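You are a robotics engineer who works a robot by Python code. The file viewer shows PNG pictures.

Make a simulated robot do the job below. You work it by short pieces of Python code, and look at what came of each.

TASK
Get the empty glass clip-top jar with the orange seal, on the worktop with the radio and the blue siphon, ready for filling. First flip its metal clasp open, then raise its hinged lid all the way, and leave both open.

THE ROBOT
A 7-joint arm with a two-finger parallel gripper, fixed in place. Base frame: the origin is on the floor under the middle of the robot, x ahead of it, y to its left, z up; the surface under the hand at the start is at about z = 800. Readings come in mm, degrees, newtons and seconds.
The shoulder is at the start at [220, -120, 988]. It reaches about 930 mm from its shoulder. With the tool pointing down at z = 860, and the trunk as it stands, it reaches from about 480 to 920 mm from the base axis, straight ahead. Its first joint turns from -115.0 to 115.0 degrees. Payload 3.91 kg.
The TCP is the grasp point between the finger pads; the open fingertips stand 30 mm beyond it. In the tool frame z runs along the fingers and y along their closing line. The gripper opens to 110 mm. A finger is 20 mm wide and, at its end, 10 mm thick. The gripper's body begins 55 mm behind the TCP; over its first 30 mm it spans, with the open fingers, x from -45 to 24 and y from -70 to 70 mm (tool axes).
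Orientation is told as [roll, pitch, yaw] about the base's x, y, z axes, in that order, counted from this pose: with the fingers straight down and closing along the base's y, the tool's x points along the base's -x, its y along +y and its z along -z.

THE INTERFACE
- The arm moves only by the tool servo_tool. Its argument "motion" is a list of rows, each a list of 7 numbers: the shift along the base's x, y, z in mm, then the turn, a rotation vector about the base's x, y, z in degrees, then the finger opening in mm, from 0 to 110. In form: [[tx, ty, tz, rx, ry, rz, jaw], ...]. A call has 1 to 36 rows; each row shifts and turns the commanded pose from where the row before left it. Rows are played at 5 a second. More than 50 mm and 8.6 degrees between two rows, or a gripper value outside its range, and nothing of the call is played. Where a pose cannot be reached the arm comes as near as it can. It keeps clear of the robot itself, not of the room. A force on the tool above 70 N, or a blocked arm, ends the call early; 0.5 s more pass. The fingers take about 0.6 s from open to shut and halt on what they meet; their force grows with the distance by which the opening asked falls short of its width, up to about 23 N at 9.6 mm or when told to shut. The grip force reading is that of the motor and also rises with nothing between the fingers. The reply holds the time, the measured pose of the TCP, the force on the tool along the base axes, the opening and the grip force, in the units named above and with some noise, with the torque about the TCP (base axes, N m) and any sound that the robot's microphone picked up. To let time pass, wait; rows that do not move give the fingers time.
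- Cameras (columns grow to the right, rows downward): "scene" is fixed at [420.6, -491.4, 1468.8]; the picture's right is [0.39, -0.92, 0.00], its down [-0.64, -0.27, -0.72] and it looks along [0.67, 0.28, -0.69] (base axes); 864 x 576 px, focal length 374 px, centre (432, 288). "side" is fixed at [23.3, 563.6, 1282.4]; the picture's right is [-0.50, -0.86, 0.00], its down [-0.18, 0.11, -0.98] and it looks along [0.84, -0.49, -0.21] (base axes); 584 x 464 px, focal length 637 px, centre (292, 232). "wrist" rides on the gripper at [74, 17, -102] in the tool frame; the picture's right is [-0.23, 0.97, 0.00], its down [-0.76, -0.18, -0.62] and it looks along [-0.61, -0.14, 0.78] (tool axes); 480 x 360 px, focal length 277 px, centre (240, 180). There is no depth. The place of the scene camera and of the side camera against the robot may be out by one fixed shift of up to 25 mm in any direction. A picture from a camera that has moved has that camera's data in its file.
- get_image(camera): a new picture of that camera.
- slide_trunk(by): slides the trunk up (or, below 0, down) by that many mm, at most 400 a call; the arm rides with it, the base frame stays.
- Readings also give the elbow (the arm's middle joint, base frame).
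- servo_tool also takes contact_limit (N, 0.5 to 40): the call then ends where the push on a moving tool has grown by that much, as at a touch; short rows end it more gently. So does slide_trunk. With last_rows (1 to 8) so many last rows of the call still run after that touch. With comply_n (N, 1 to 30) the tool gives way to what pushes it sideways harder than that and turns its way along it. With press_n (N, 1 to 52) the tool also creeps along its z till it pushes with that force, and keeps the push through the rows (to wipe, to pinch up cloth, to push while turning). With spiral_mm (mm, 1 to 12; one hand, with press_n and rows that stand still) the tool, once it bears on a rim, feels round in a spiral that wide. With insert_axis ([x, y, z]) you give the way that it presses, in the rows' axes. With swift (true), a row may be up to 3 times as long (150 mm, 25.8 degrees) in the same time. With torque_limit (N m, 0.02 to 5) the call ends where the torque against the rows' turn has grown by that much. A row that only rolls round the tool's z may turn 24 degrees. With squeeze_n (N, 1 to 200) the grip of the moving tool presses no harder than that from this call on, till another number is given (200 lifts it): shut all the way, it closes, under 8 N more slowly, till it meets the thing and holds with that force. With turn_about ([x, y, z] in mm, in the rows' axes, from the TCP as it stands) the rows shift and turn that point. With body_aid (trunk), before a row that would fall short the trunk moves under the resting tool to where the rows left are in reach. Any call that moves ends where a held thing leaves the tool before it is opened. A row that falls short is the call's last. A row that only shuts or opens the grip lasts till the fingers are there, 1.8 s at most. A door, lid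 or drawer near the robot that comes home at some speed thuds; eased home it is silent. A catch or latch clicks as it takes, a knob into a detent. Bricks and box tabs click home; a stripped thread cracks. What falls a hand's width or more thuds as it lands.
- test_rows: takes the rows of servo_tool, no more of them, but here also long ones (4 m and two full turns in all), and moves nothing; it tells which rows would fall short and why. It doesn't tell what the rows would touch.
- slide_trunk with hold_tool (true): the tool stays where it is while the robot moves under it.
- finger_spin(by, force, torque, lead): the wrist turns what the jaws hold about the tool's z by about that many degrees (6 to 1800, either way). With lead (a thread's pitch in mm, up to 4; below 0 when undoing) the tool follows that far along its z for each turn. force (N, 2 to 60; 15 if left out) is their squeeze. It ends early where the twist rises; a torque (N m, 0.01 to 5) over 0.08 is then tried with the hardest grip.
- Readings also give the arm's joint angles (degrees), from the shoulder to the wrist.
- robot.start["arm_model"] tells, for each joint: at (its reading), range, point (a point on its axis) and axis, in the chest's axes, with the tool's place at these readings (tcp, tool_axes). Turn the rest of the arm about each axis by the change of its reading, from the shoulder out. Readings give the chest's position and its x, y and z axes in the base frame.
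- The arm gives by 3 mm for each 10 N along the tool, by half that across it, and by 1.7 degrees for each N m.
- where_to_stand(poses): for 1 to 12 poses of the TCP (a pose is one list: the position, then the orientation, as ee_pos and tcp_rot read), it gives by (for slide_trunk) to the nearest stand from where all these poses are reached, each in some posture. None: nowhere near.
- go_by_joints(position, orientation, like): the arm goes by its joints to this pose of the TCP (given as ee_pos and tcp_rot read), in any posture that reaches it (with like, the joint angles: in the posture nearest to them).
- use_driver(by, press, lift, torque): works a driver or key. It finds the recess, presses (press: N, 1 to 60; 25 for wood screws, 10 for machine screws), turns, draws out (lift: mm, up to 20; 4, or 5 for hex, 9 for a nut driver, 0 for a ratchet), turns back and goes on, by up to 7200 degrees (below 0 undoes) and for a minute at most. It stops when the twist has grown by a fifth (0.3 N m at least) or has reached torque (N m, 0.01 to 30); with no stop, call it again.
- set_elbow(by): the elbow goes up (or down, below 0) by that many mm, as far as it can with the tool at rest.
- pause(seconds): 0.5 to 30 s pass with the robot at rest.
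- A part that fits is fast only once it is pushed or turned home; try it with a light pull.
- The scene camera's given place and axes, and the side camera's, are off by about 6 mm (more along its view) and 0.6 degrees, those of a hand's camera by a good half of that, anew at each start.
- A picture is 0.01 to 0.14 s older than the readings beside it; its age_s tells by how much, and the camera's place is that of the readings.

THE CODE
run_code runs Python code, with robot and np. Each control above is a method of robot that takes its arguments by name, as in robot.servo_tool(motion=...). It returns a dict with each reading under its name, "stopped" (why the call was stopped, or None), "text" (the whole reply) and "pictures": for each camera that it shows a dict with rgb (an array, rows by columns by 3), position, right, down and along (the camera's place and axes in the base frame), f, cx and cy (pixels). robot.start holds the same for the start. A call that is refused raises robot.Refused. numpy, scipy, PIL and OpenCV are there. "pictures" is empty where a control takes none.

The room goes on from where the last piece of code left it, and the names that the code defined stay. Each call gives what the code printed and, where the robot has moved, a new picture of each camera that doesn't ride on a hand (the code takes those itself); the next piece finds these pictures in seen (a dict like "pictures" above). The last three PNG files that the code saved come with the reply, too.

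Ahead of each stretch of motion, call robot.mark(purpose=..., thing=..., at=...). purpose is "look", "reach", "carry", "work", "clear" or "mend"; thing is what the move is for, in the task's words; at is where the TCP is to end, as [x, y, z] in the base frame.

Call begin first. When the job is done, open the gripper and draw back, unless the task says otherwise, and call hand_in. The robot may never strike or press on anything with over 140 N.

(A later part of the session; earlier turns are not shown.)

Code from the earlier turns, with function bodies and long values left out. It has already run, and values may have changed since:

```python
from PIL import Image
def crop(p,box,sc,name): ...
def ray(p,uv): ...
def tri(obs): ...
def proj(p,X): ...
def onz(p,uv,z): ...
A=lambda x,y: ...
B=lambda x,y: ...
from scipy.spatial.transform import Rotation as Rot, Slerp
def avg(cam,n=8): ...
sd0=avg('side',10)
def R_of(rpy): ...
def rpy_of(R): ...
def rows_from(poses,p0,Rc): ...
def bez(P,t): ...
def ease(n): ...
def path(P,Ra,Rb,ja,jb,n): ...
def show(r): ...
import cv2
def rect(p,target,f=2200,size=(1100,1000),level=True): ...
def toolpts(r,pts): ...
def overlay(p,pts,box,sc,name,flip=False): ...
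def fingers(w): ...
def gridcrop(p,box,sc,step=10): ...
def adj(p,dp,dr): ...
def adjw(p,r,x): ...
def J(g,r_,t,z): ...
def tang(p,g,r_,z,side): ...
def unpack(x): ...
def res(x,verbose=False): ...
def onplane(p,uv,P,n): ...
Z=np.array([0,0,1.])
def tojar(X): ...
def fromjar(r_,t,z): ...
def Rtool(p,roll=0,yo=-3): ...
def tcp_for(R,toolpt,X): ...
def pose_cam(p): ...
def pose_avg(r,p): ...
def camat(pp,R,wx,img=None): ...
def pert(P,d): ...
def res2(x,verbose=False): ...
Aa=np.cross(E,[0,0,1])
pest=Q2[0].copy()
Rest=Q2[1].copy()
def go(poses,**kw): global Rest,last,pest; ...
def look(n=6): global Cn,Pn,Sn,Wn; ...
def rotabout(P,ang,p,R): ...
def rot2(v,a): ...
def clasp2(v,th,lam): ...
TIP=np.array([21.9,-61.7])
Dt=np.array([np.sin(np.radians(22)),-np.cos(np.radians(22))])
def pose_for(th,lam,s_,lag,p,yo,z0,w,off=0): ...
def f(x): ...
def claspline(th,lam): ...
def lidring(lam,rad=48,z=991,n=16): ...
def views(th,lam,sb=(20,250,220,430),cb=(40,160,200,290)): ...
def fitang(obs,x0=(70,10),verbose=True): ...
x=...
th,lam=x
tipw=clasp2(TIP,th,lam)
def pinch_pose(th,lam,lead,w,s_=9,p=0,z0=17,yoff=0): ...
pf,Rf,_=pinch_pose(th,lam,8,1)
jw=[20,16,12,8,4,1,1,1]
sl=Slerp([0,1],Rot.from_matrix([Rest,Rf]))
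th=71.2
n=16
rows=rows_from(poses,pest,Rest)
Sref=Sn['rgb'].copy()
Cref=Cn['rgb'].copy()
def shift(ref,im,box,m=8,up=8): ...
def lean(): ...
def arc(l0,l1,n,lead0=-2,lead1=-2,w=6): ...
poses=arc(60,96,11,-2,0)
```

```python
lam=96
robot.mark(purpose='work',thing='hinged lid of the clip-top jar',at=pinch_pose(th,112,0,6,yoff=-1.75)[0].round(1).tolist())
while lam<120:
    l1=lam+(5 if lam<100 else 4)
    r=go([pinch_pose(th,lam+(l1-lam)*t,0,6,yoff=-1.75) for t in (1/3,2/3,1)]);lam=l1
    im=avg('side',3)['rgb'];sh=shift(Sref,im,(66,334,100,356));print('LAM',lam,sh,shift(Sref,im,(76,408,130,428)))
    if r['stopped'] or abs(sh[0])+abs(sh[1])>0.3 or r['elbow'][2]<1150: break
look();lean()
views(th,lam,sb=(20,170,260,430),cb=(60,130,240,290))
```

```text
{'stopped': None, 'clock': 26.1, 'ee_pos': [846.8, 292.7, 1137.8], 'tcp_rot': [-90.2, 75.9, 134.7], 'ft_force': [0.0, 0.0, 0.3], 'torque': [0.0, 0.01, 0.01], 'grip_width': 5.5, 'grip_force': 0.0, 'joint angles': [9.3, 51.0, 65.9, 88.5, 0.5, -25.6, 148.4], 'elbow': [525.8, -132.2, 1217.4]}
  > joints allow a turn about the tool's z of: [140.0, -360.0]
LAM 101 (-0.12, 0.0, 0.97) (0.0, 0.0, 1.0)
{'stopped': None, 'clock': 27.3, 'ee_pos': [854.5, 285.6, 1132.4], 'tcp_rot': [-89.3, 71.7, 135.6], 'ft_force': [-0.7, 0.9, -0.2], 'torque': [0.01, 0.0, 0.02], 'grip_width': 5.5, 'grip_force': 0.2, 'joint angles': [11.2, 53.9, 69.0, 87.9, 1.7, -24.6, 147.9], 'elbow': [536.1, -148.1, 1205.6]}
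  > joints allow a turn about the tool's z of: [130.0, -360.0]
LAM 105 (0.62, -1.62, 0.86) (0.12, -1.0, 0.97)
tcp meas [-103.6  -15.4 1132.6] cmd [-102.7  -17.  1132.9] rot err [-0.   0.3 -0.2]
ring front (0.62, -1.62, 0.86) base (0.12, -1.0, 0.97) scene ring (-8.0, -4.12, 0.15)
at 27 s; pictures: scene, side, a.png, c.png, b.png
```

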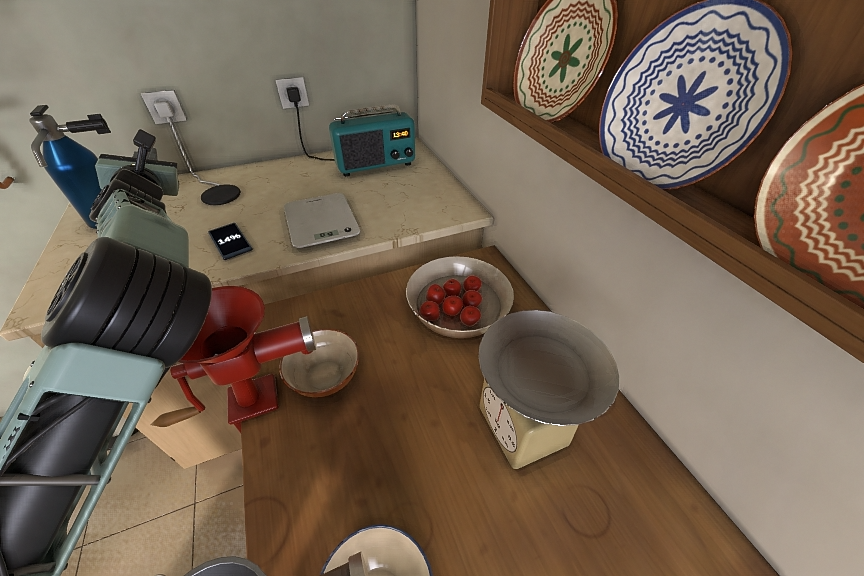

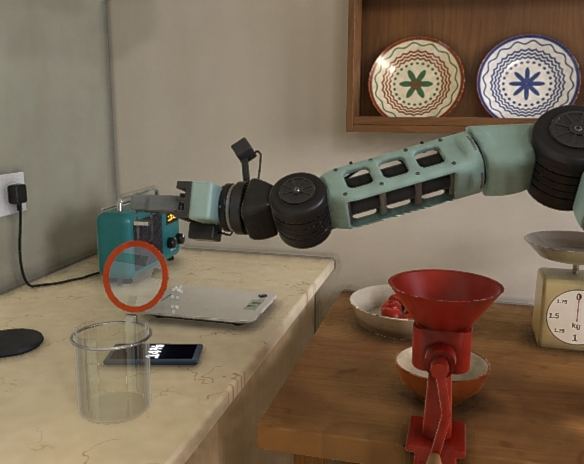

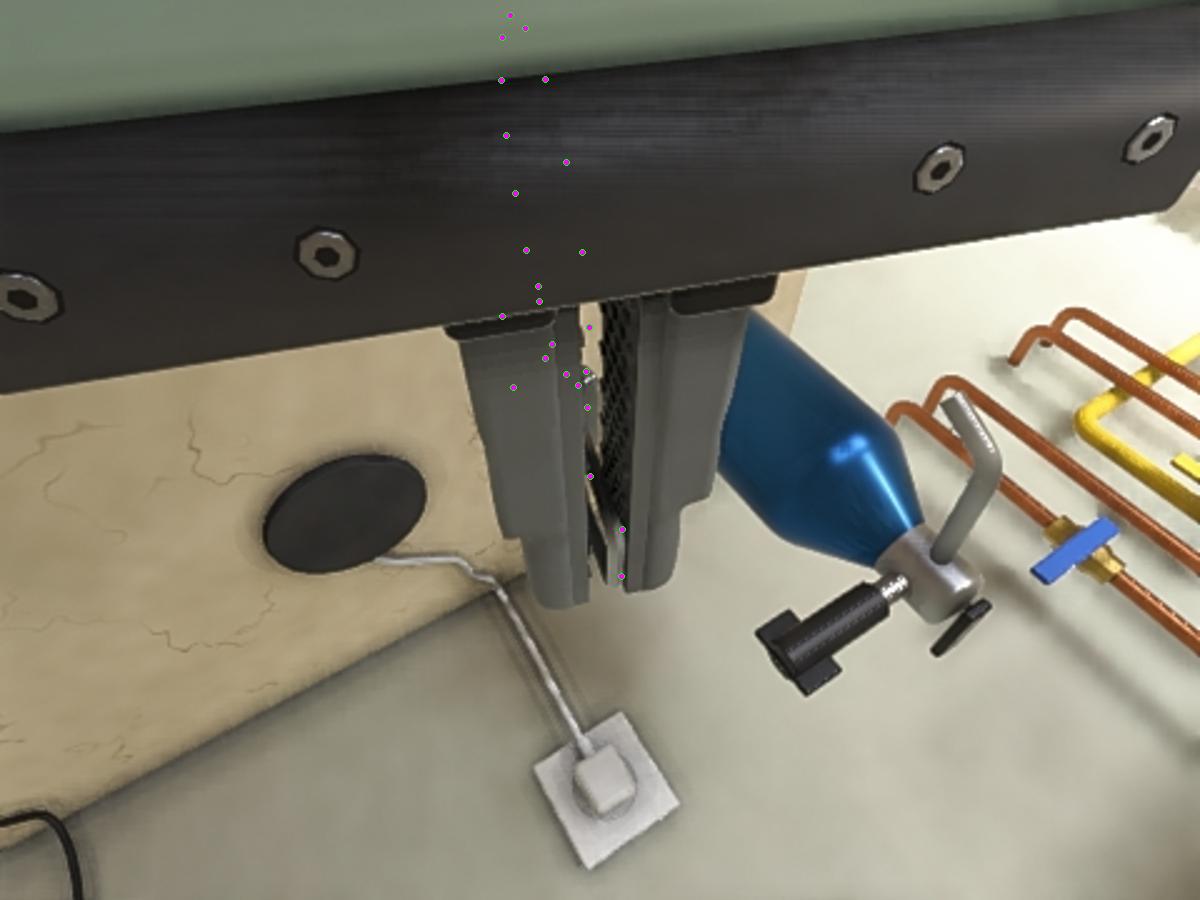

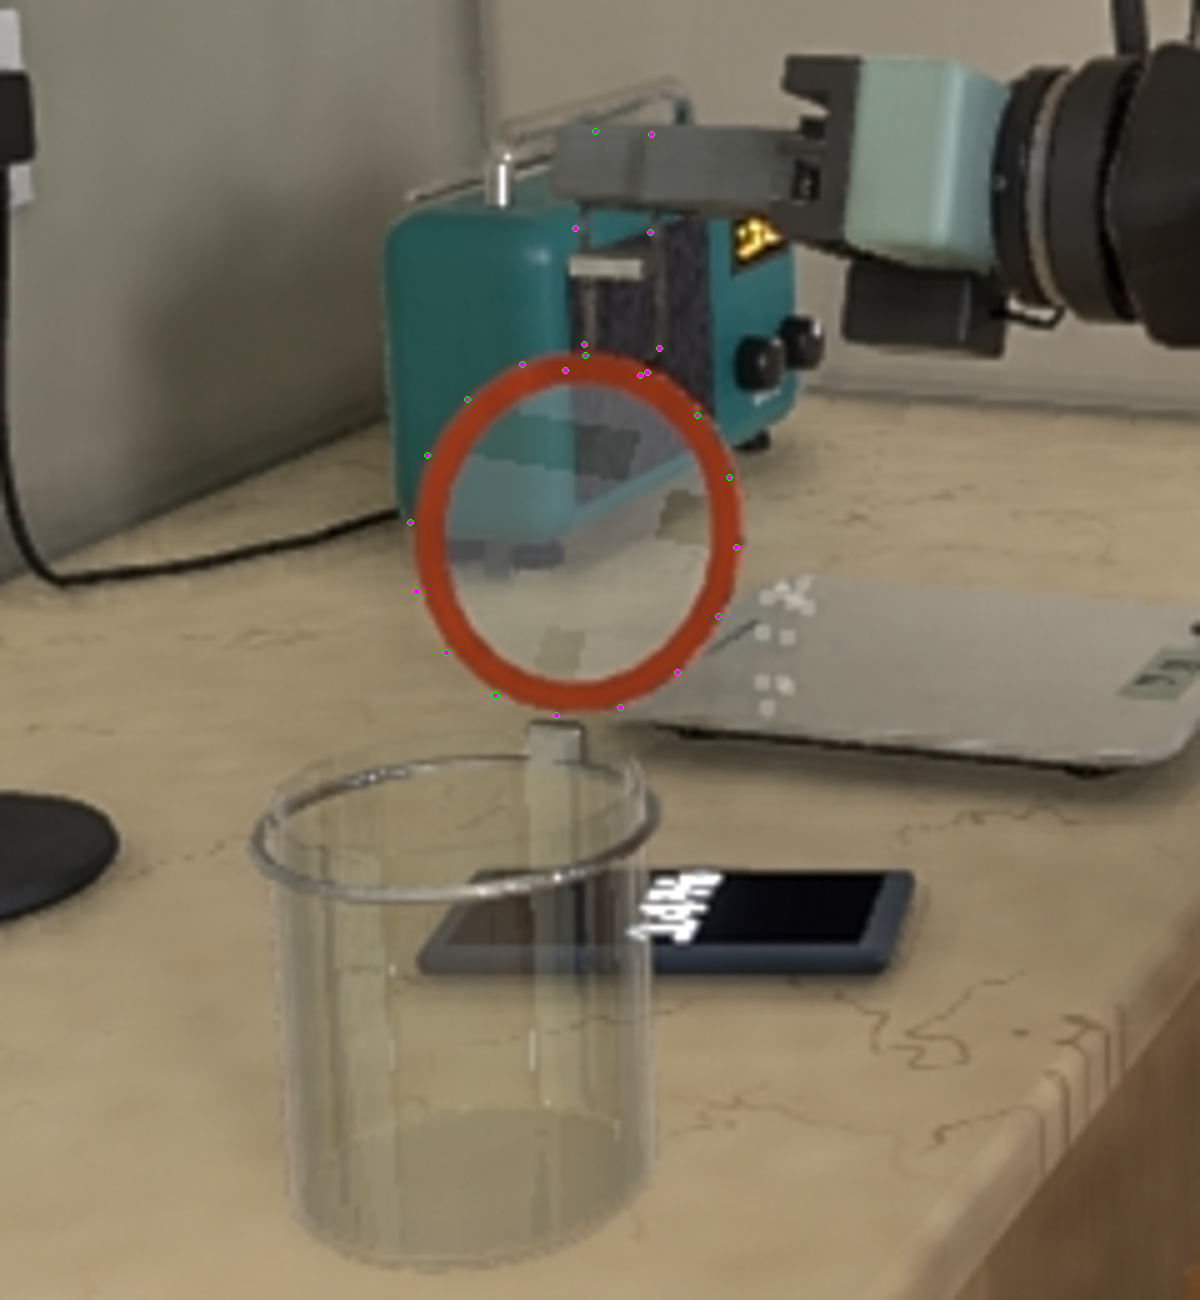

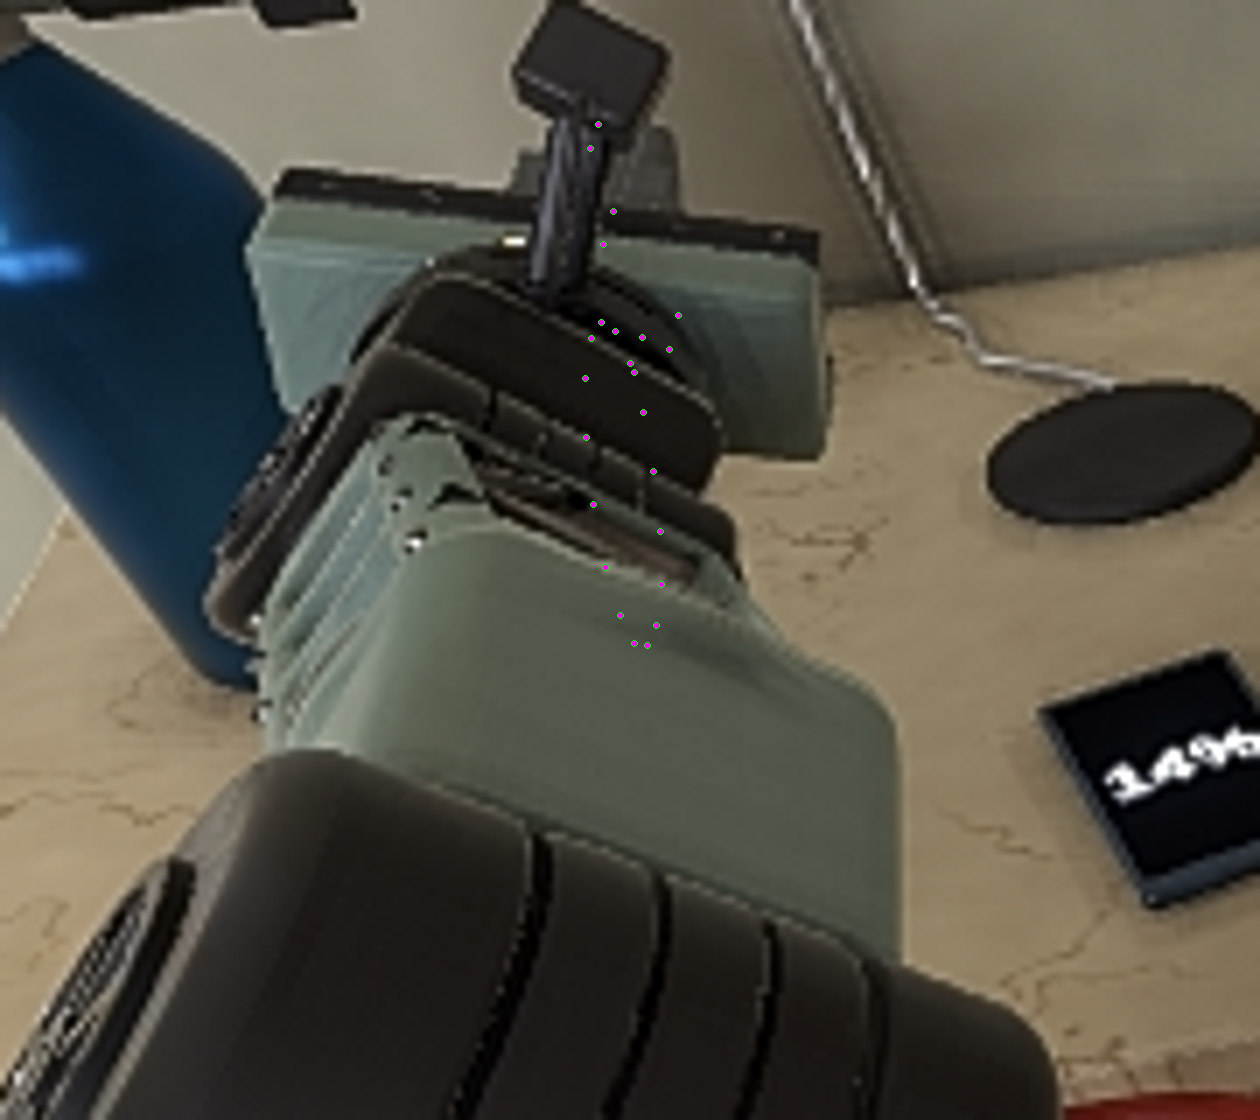

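```python
p_s,R_s=pest.copy(),Rest.copy()
p_end=p_s-Aa*110+Z*55
poses=[(p_s,R_s,j) for j in (9.5,13,17,24)]
ret=path([p_s,p_s-Aa*55+Z*8,p_end],R_s,R_s,24,24,8)
poses+=[(q,Q,j) for (q,Q,_),j in zip(ret,(36,50,64,78,92,104,110,110))]
print(robot.test_rows(motion=rows_from(poses,pest,Rest))['text'])
robot.mark(purpose='clear',thing='clip-top jar',at=p_end.round(1).tolist())
r=go(poses)
look();lean()
views(th,103,sb=(20,170,260,430),cb=(60,130,240,290))
Image.fromarray(Wn['rgb']).resize((1200,900),Image.BICUBIC).save('a.png')
```

```text
every row is in reach
{'stopped': None, 'clock': 30.4, 'ee_pos': [776.2, 207.7, 1190.3], 'tcp_rot': [-90.0, 71.6, 135.2], 'ft_force': [0.8, -0.5, -0.5], 'torque': [-0.01, 0.02, -0.02], 'grip_width': 109.9, 'grip_force': 0.1, 'joint angles': [31.7, 43.2, 83.0, 106.7, 6.2, -25.9, 149.8], 'elbow': [467.5, -224.5, 1266.1]}
  > joints allow a turn about the tool's z of: [130.0, -360.0]
tcp meas [-102.7 -125.8 1189.8] cmd [-102.7 -127.  1187.9] rot err [0.1 0.1 0. ]
ring front (0.0, 0.0, 0.97) base (0.0, 0.0, 0.99) scene ring (4.75, 4.12, 0.16)
at 30 s; pictures: scene, side, c.png, b.png, a.png
```

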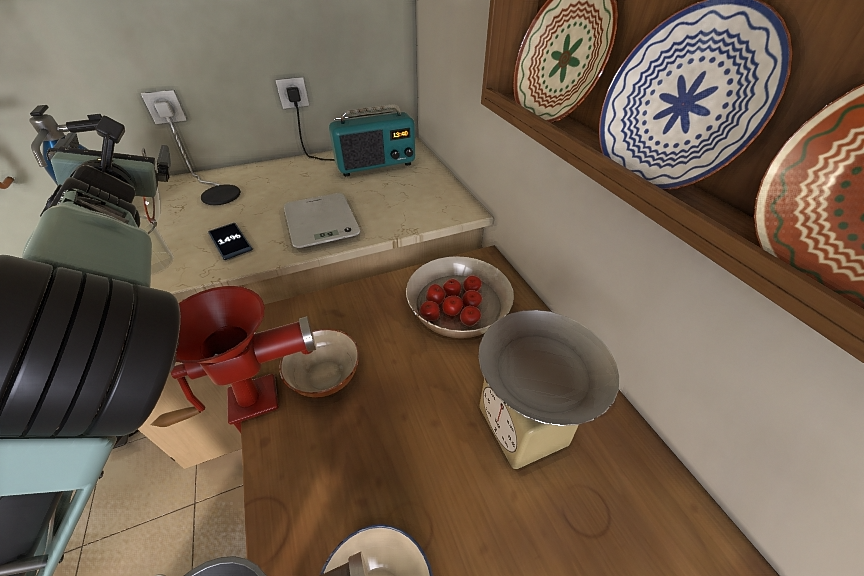

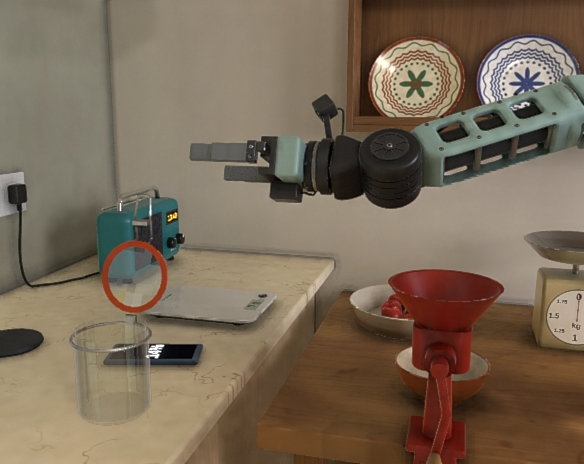

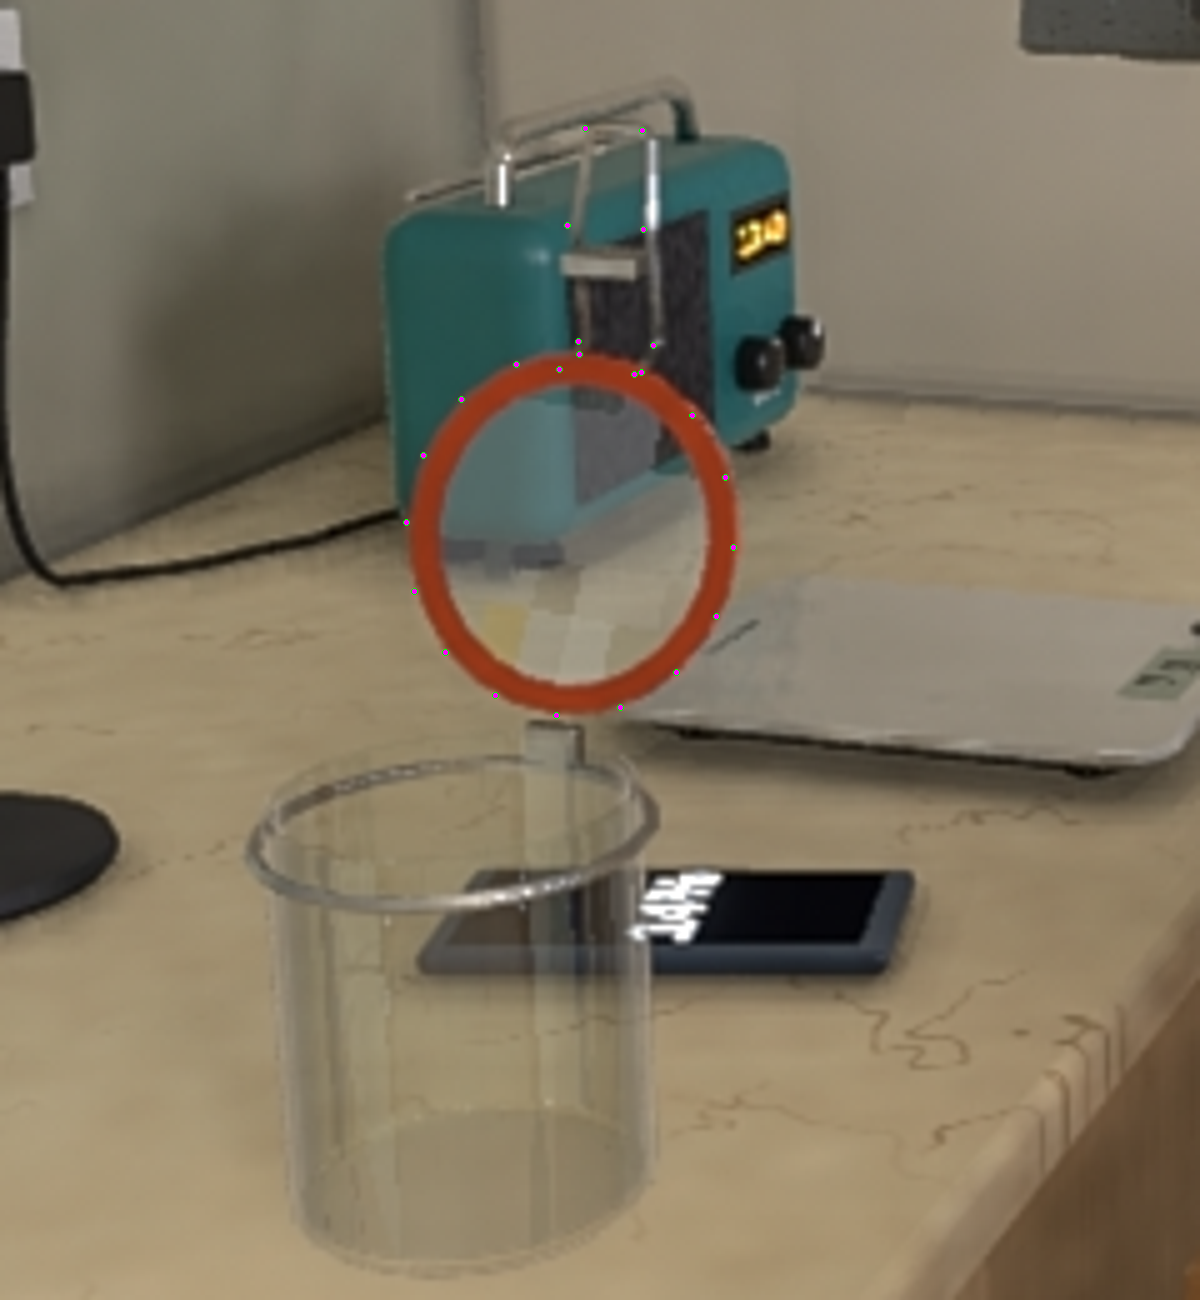

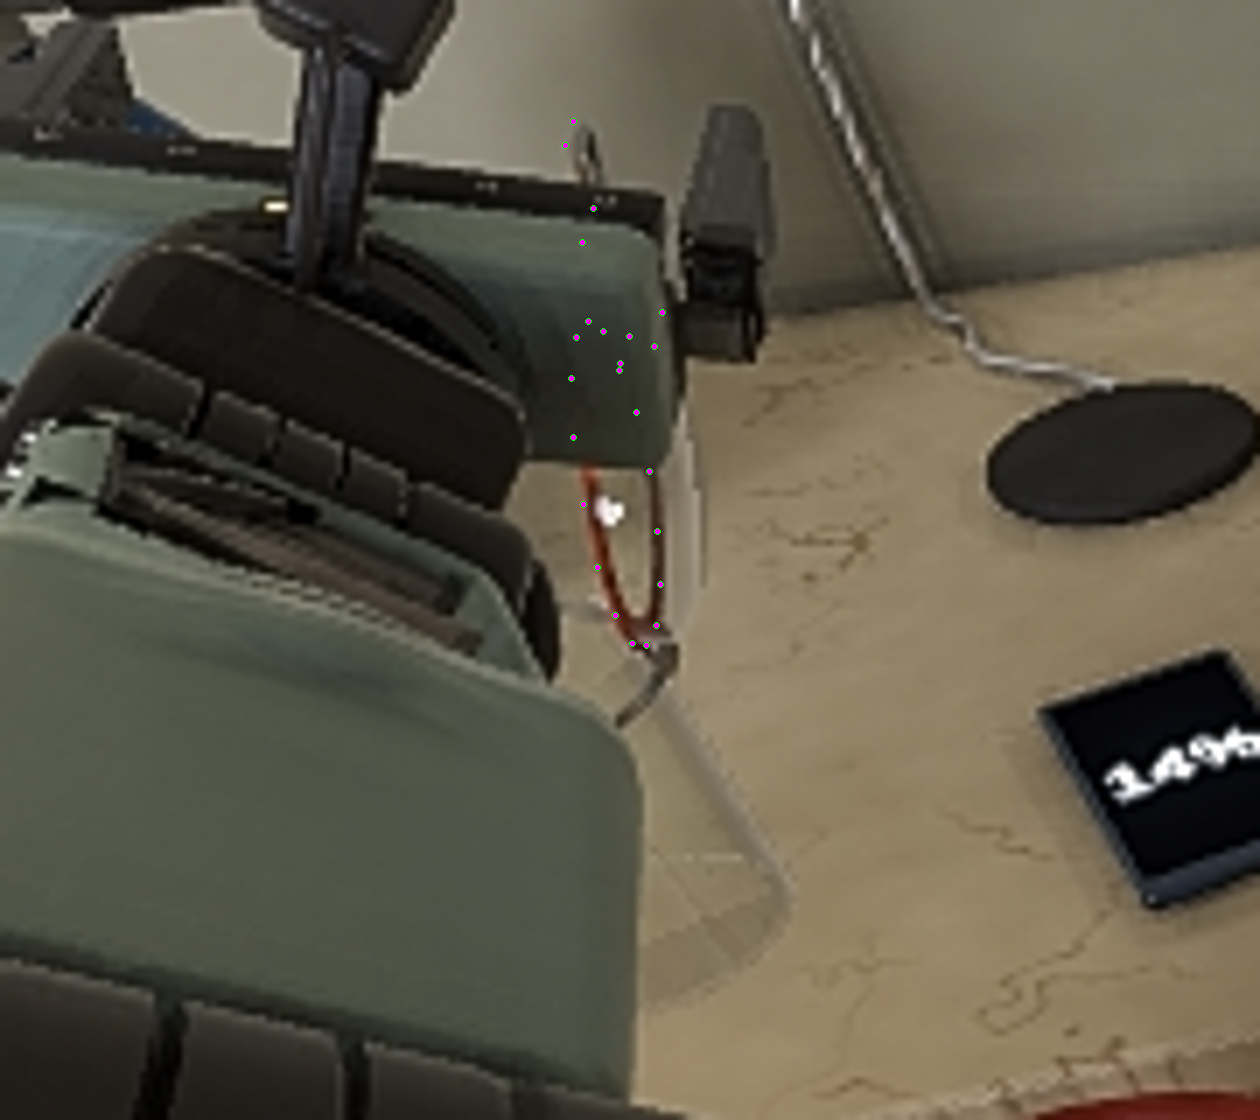

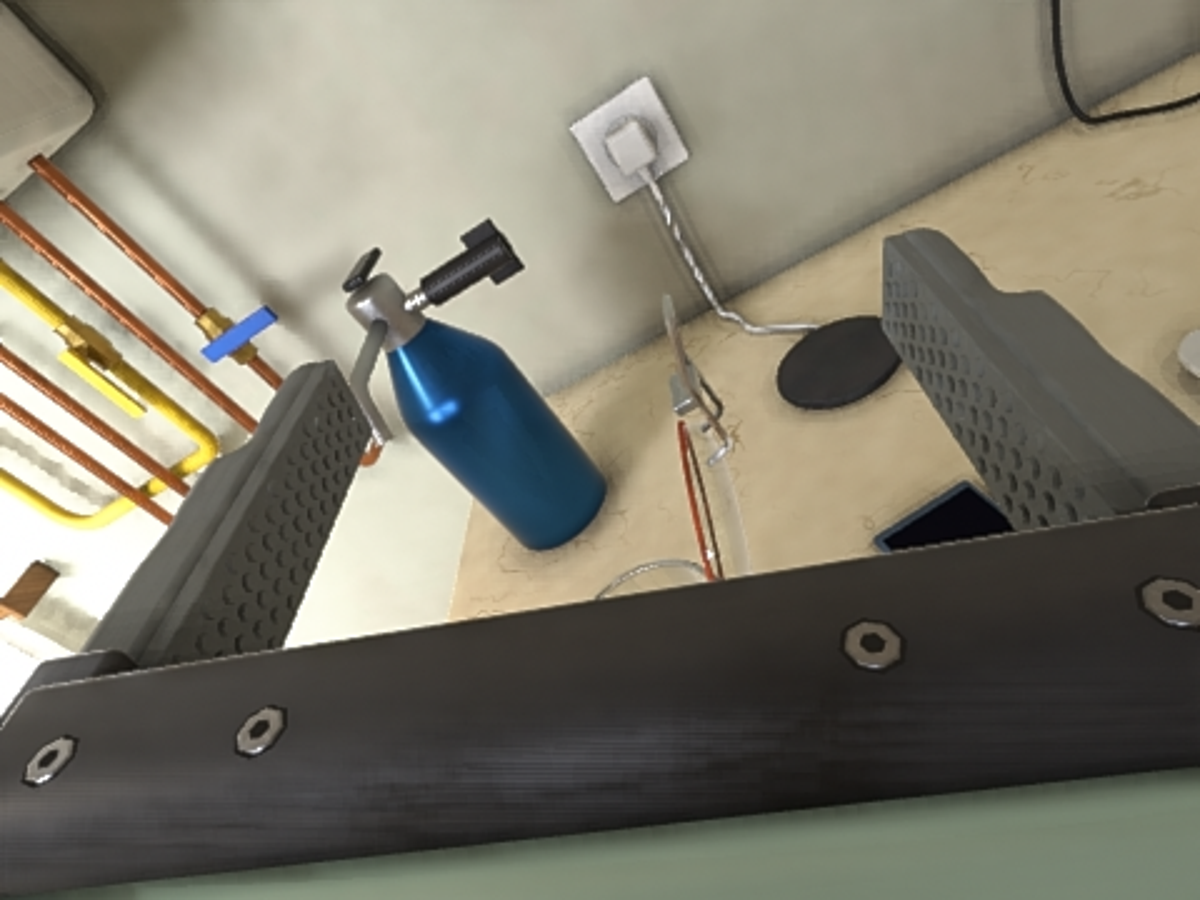

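```python
Sa=Sn['rgb'].copy();Wa=Wn['rgb'].copy()
r=robot.pause(seconds=2);show(r);last=r
look()
print('lid',shift(Sa,Sn['rgb'],(100,238,170,314)),'clasp',shift(Wa,Wn['rgb'],(262,112,296,190)));lean()
print('jar vs start',shift(sd0['rgb'],Sn['rgb'],(76,400,150,428)))
```

```text
{'stopped': None, 'clock': 32.4, 'ee_pos': [776.5, 207.8, 1190.2], 'tcp_rot': [-90.0, 71.8, 135.1], 'ft_force': [0.2, -0.6, -0.6], 'torque': [0.03, -0.01, 0.03], 'grip_width': 109.9, 'grip_force': 0.0, 'joint angles': [31.7, 43.3, 83.0, 106.7, 6.1, -25.9, 149.8], 'elbow': [467.5, -224.5, 1266.1]}
  > mean force: [0.23, -0.16, 0.06]
tcp meas [-102.8 -125.5 1189.7] cmd [-102.7 -127.  1187.9] rot err [ 0. -0. -0.]
lid (0.0, 0.0, 1.0) clasp (0.12, 0.0, 0.99)
ring front (0.0, 0.0, 0.97) base (0.0, 0.0, 0.99) scene ring (4.88, 4.38, 0.16)
jar vs start (-0.12, 0.0, 0.99)
at 32 s; pictures: scene, side
```

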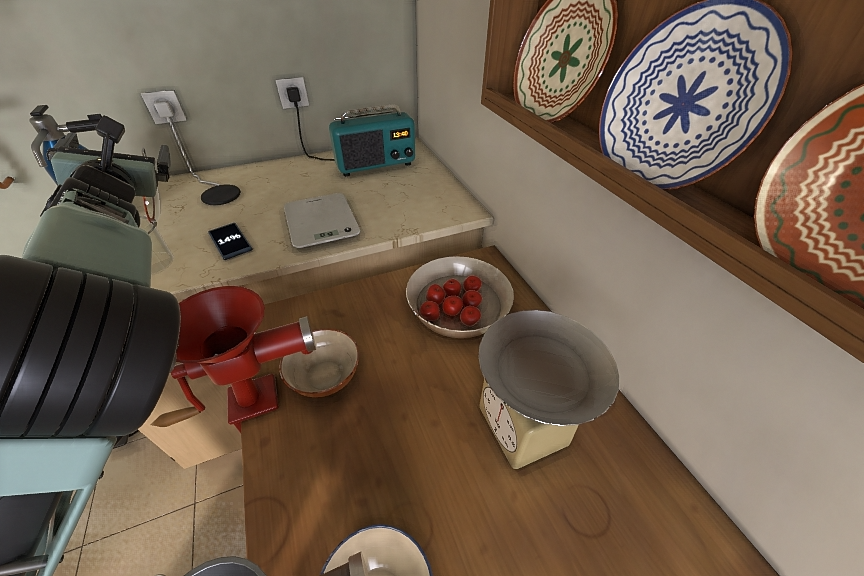

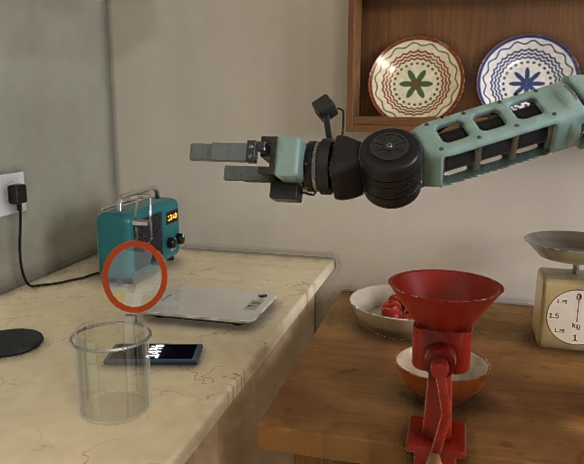

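Request:
hand_in()

```text
Handed in.
```

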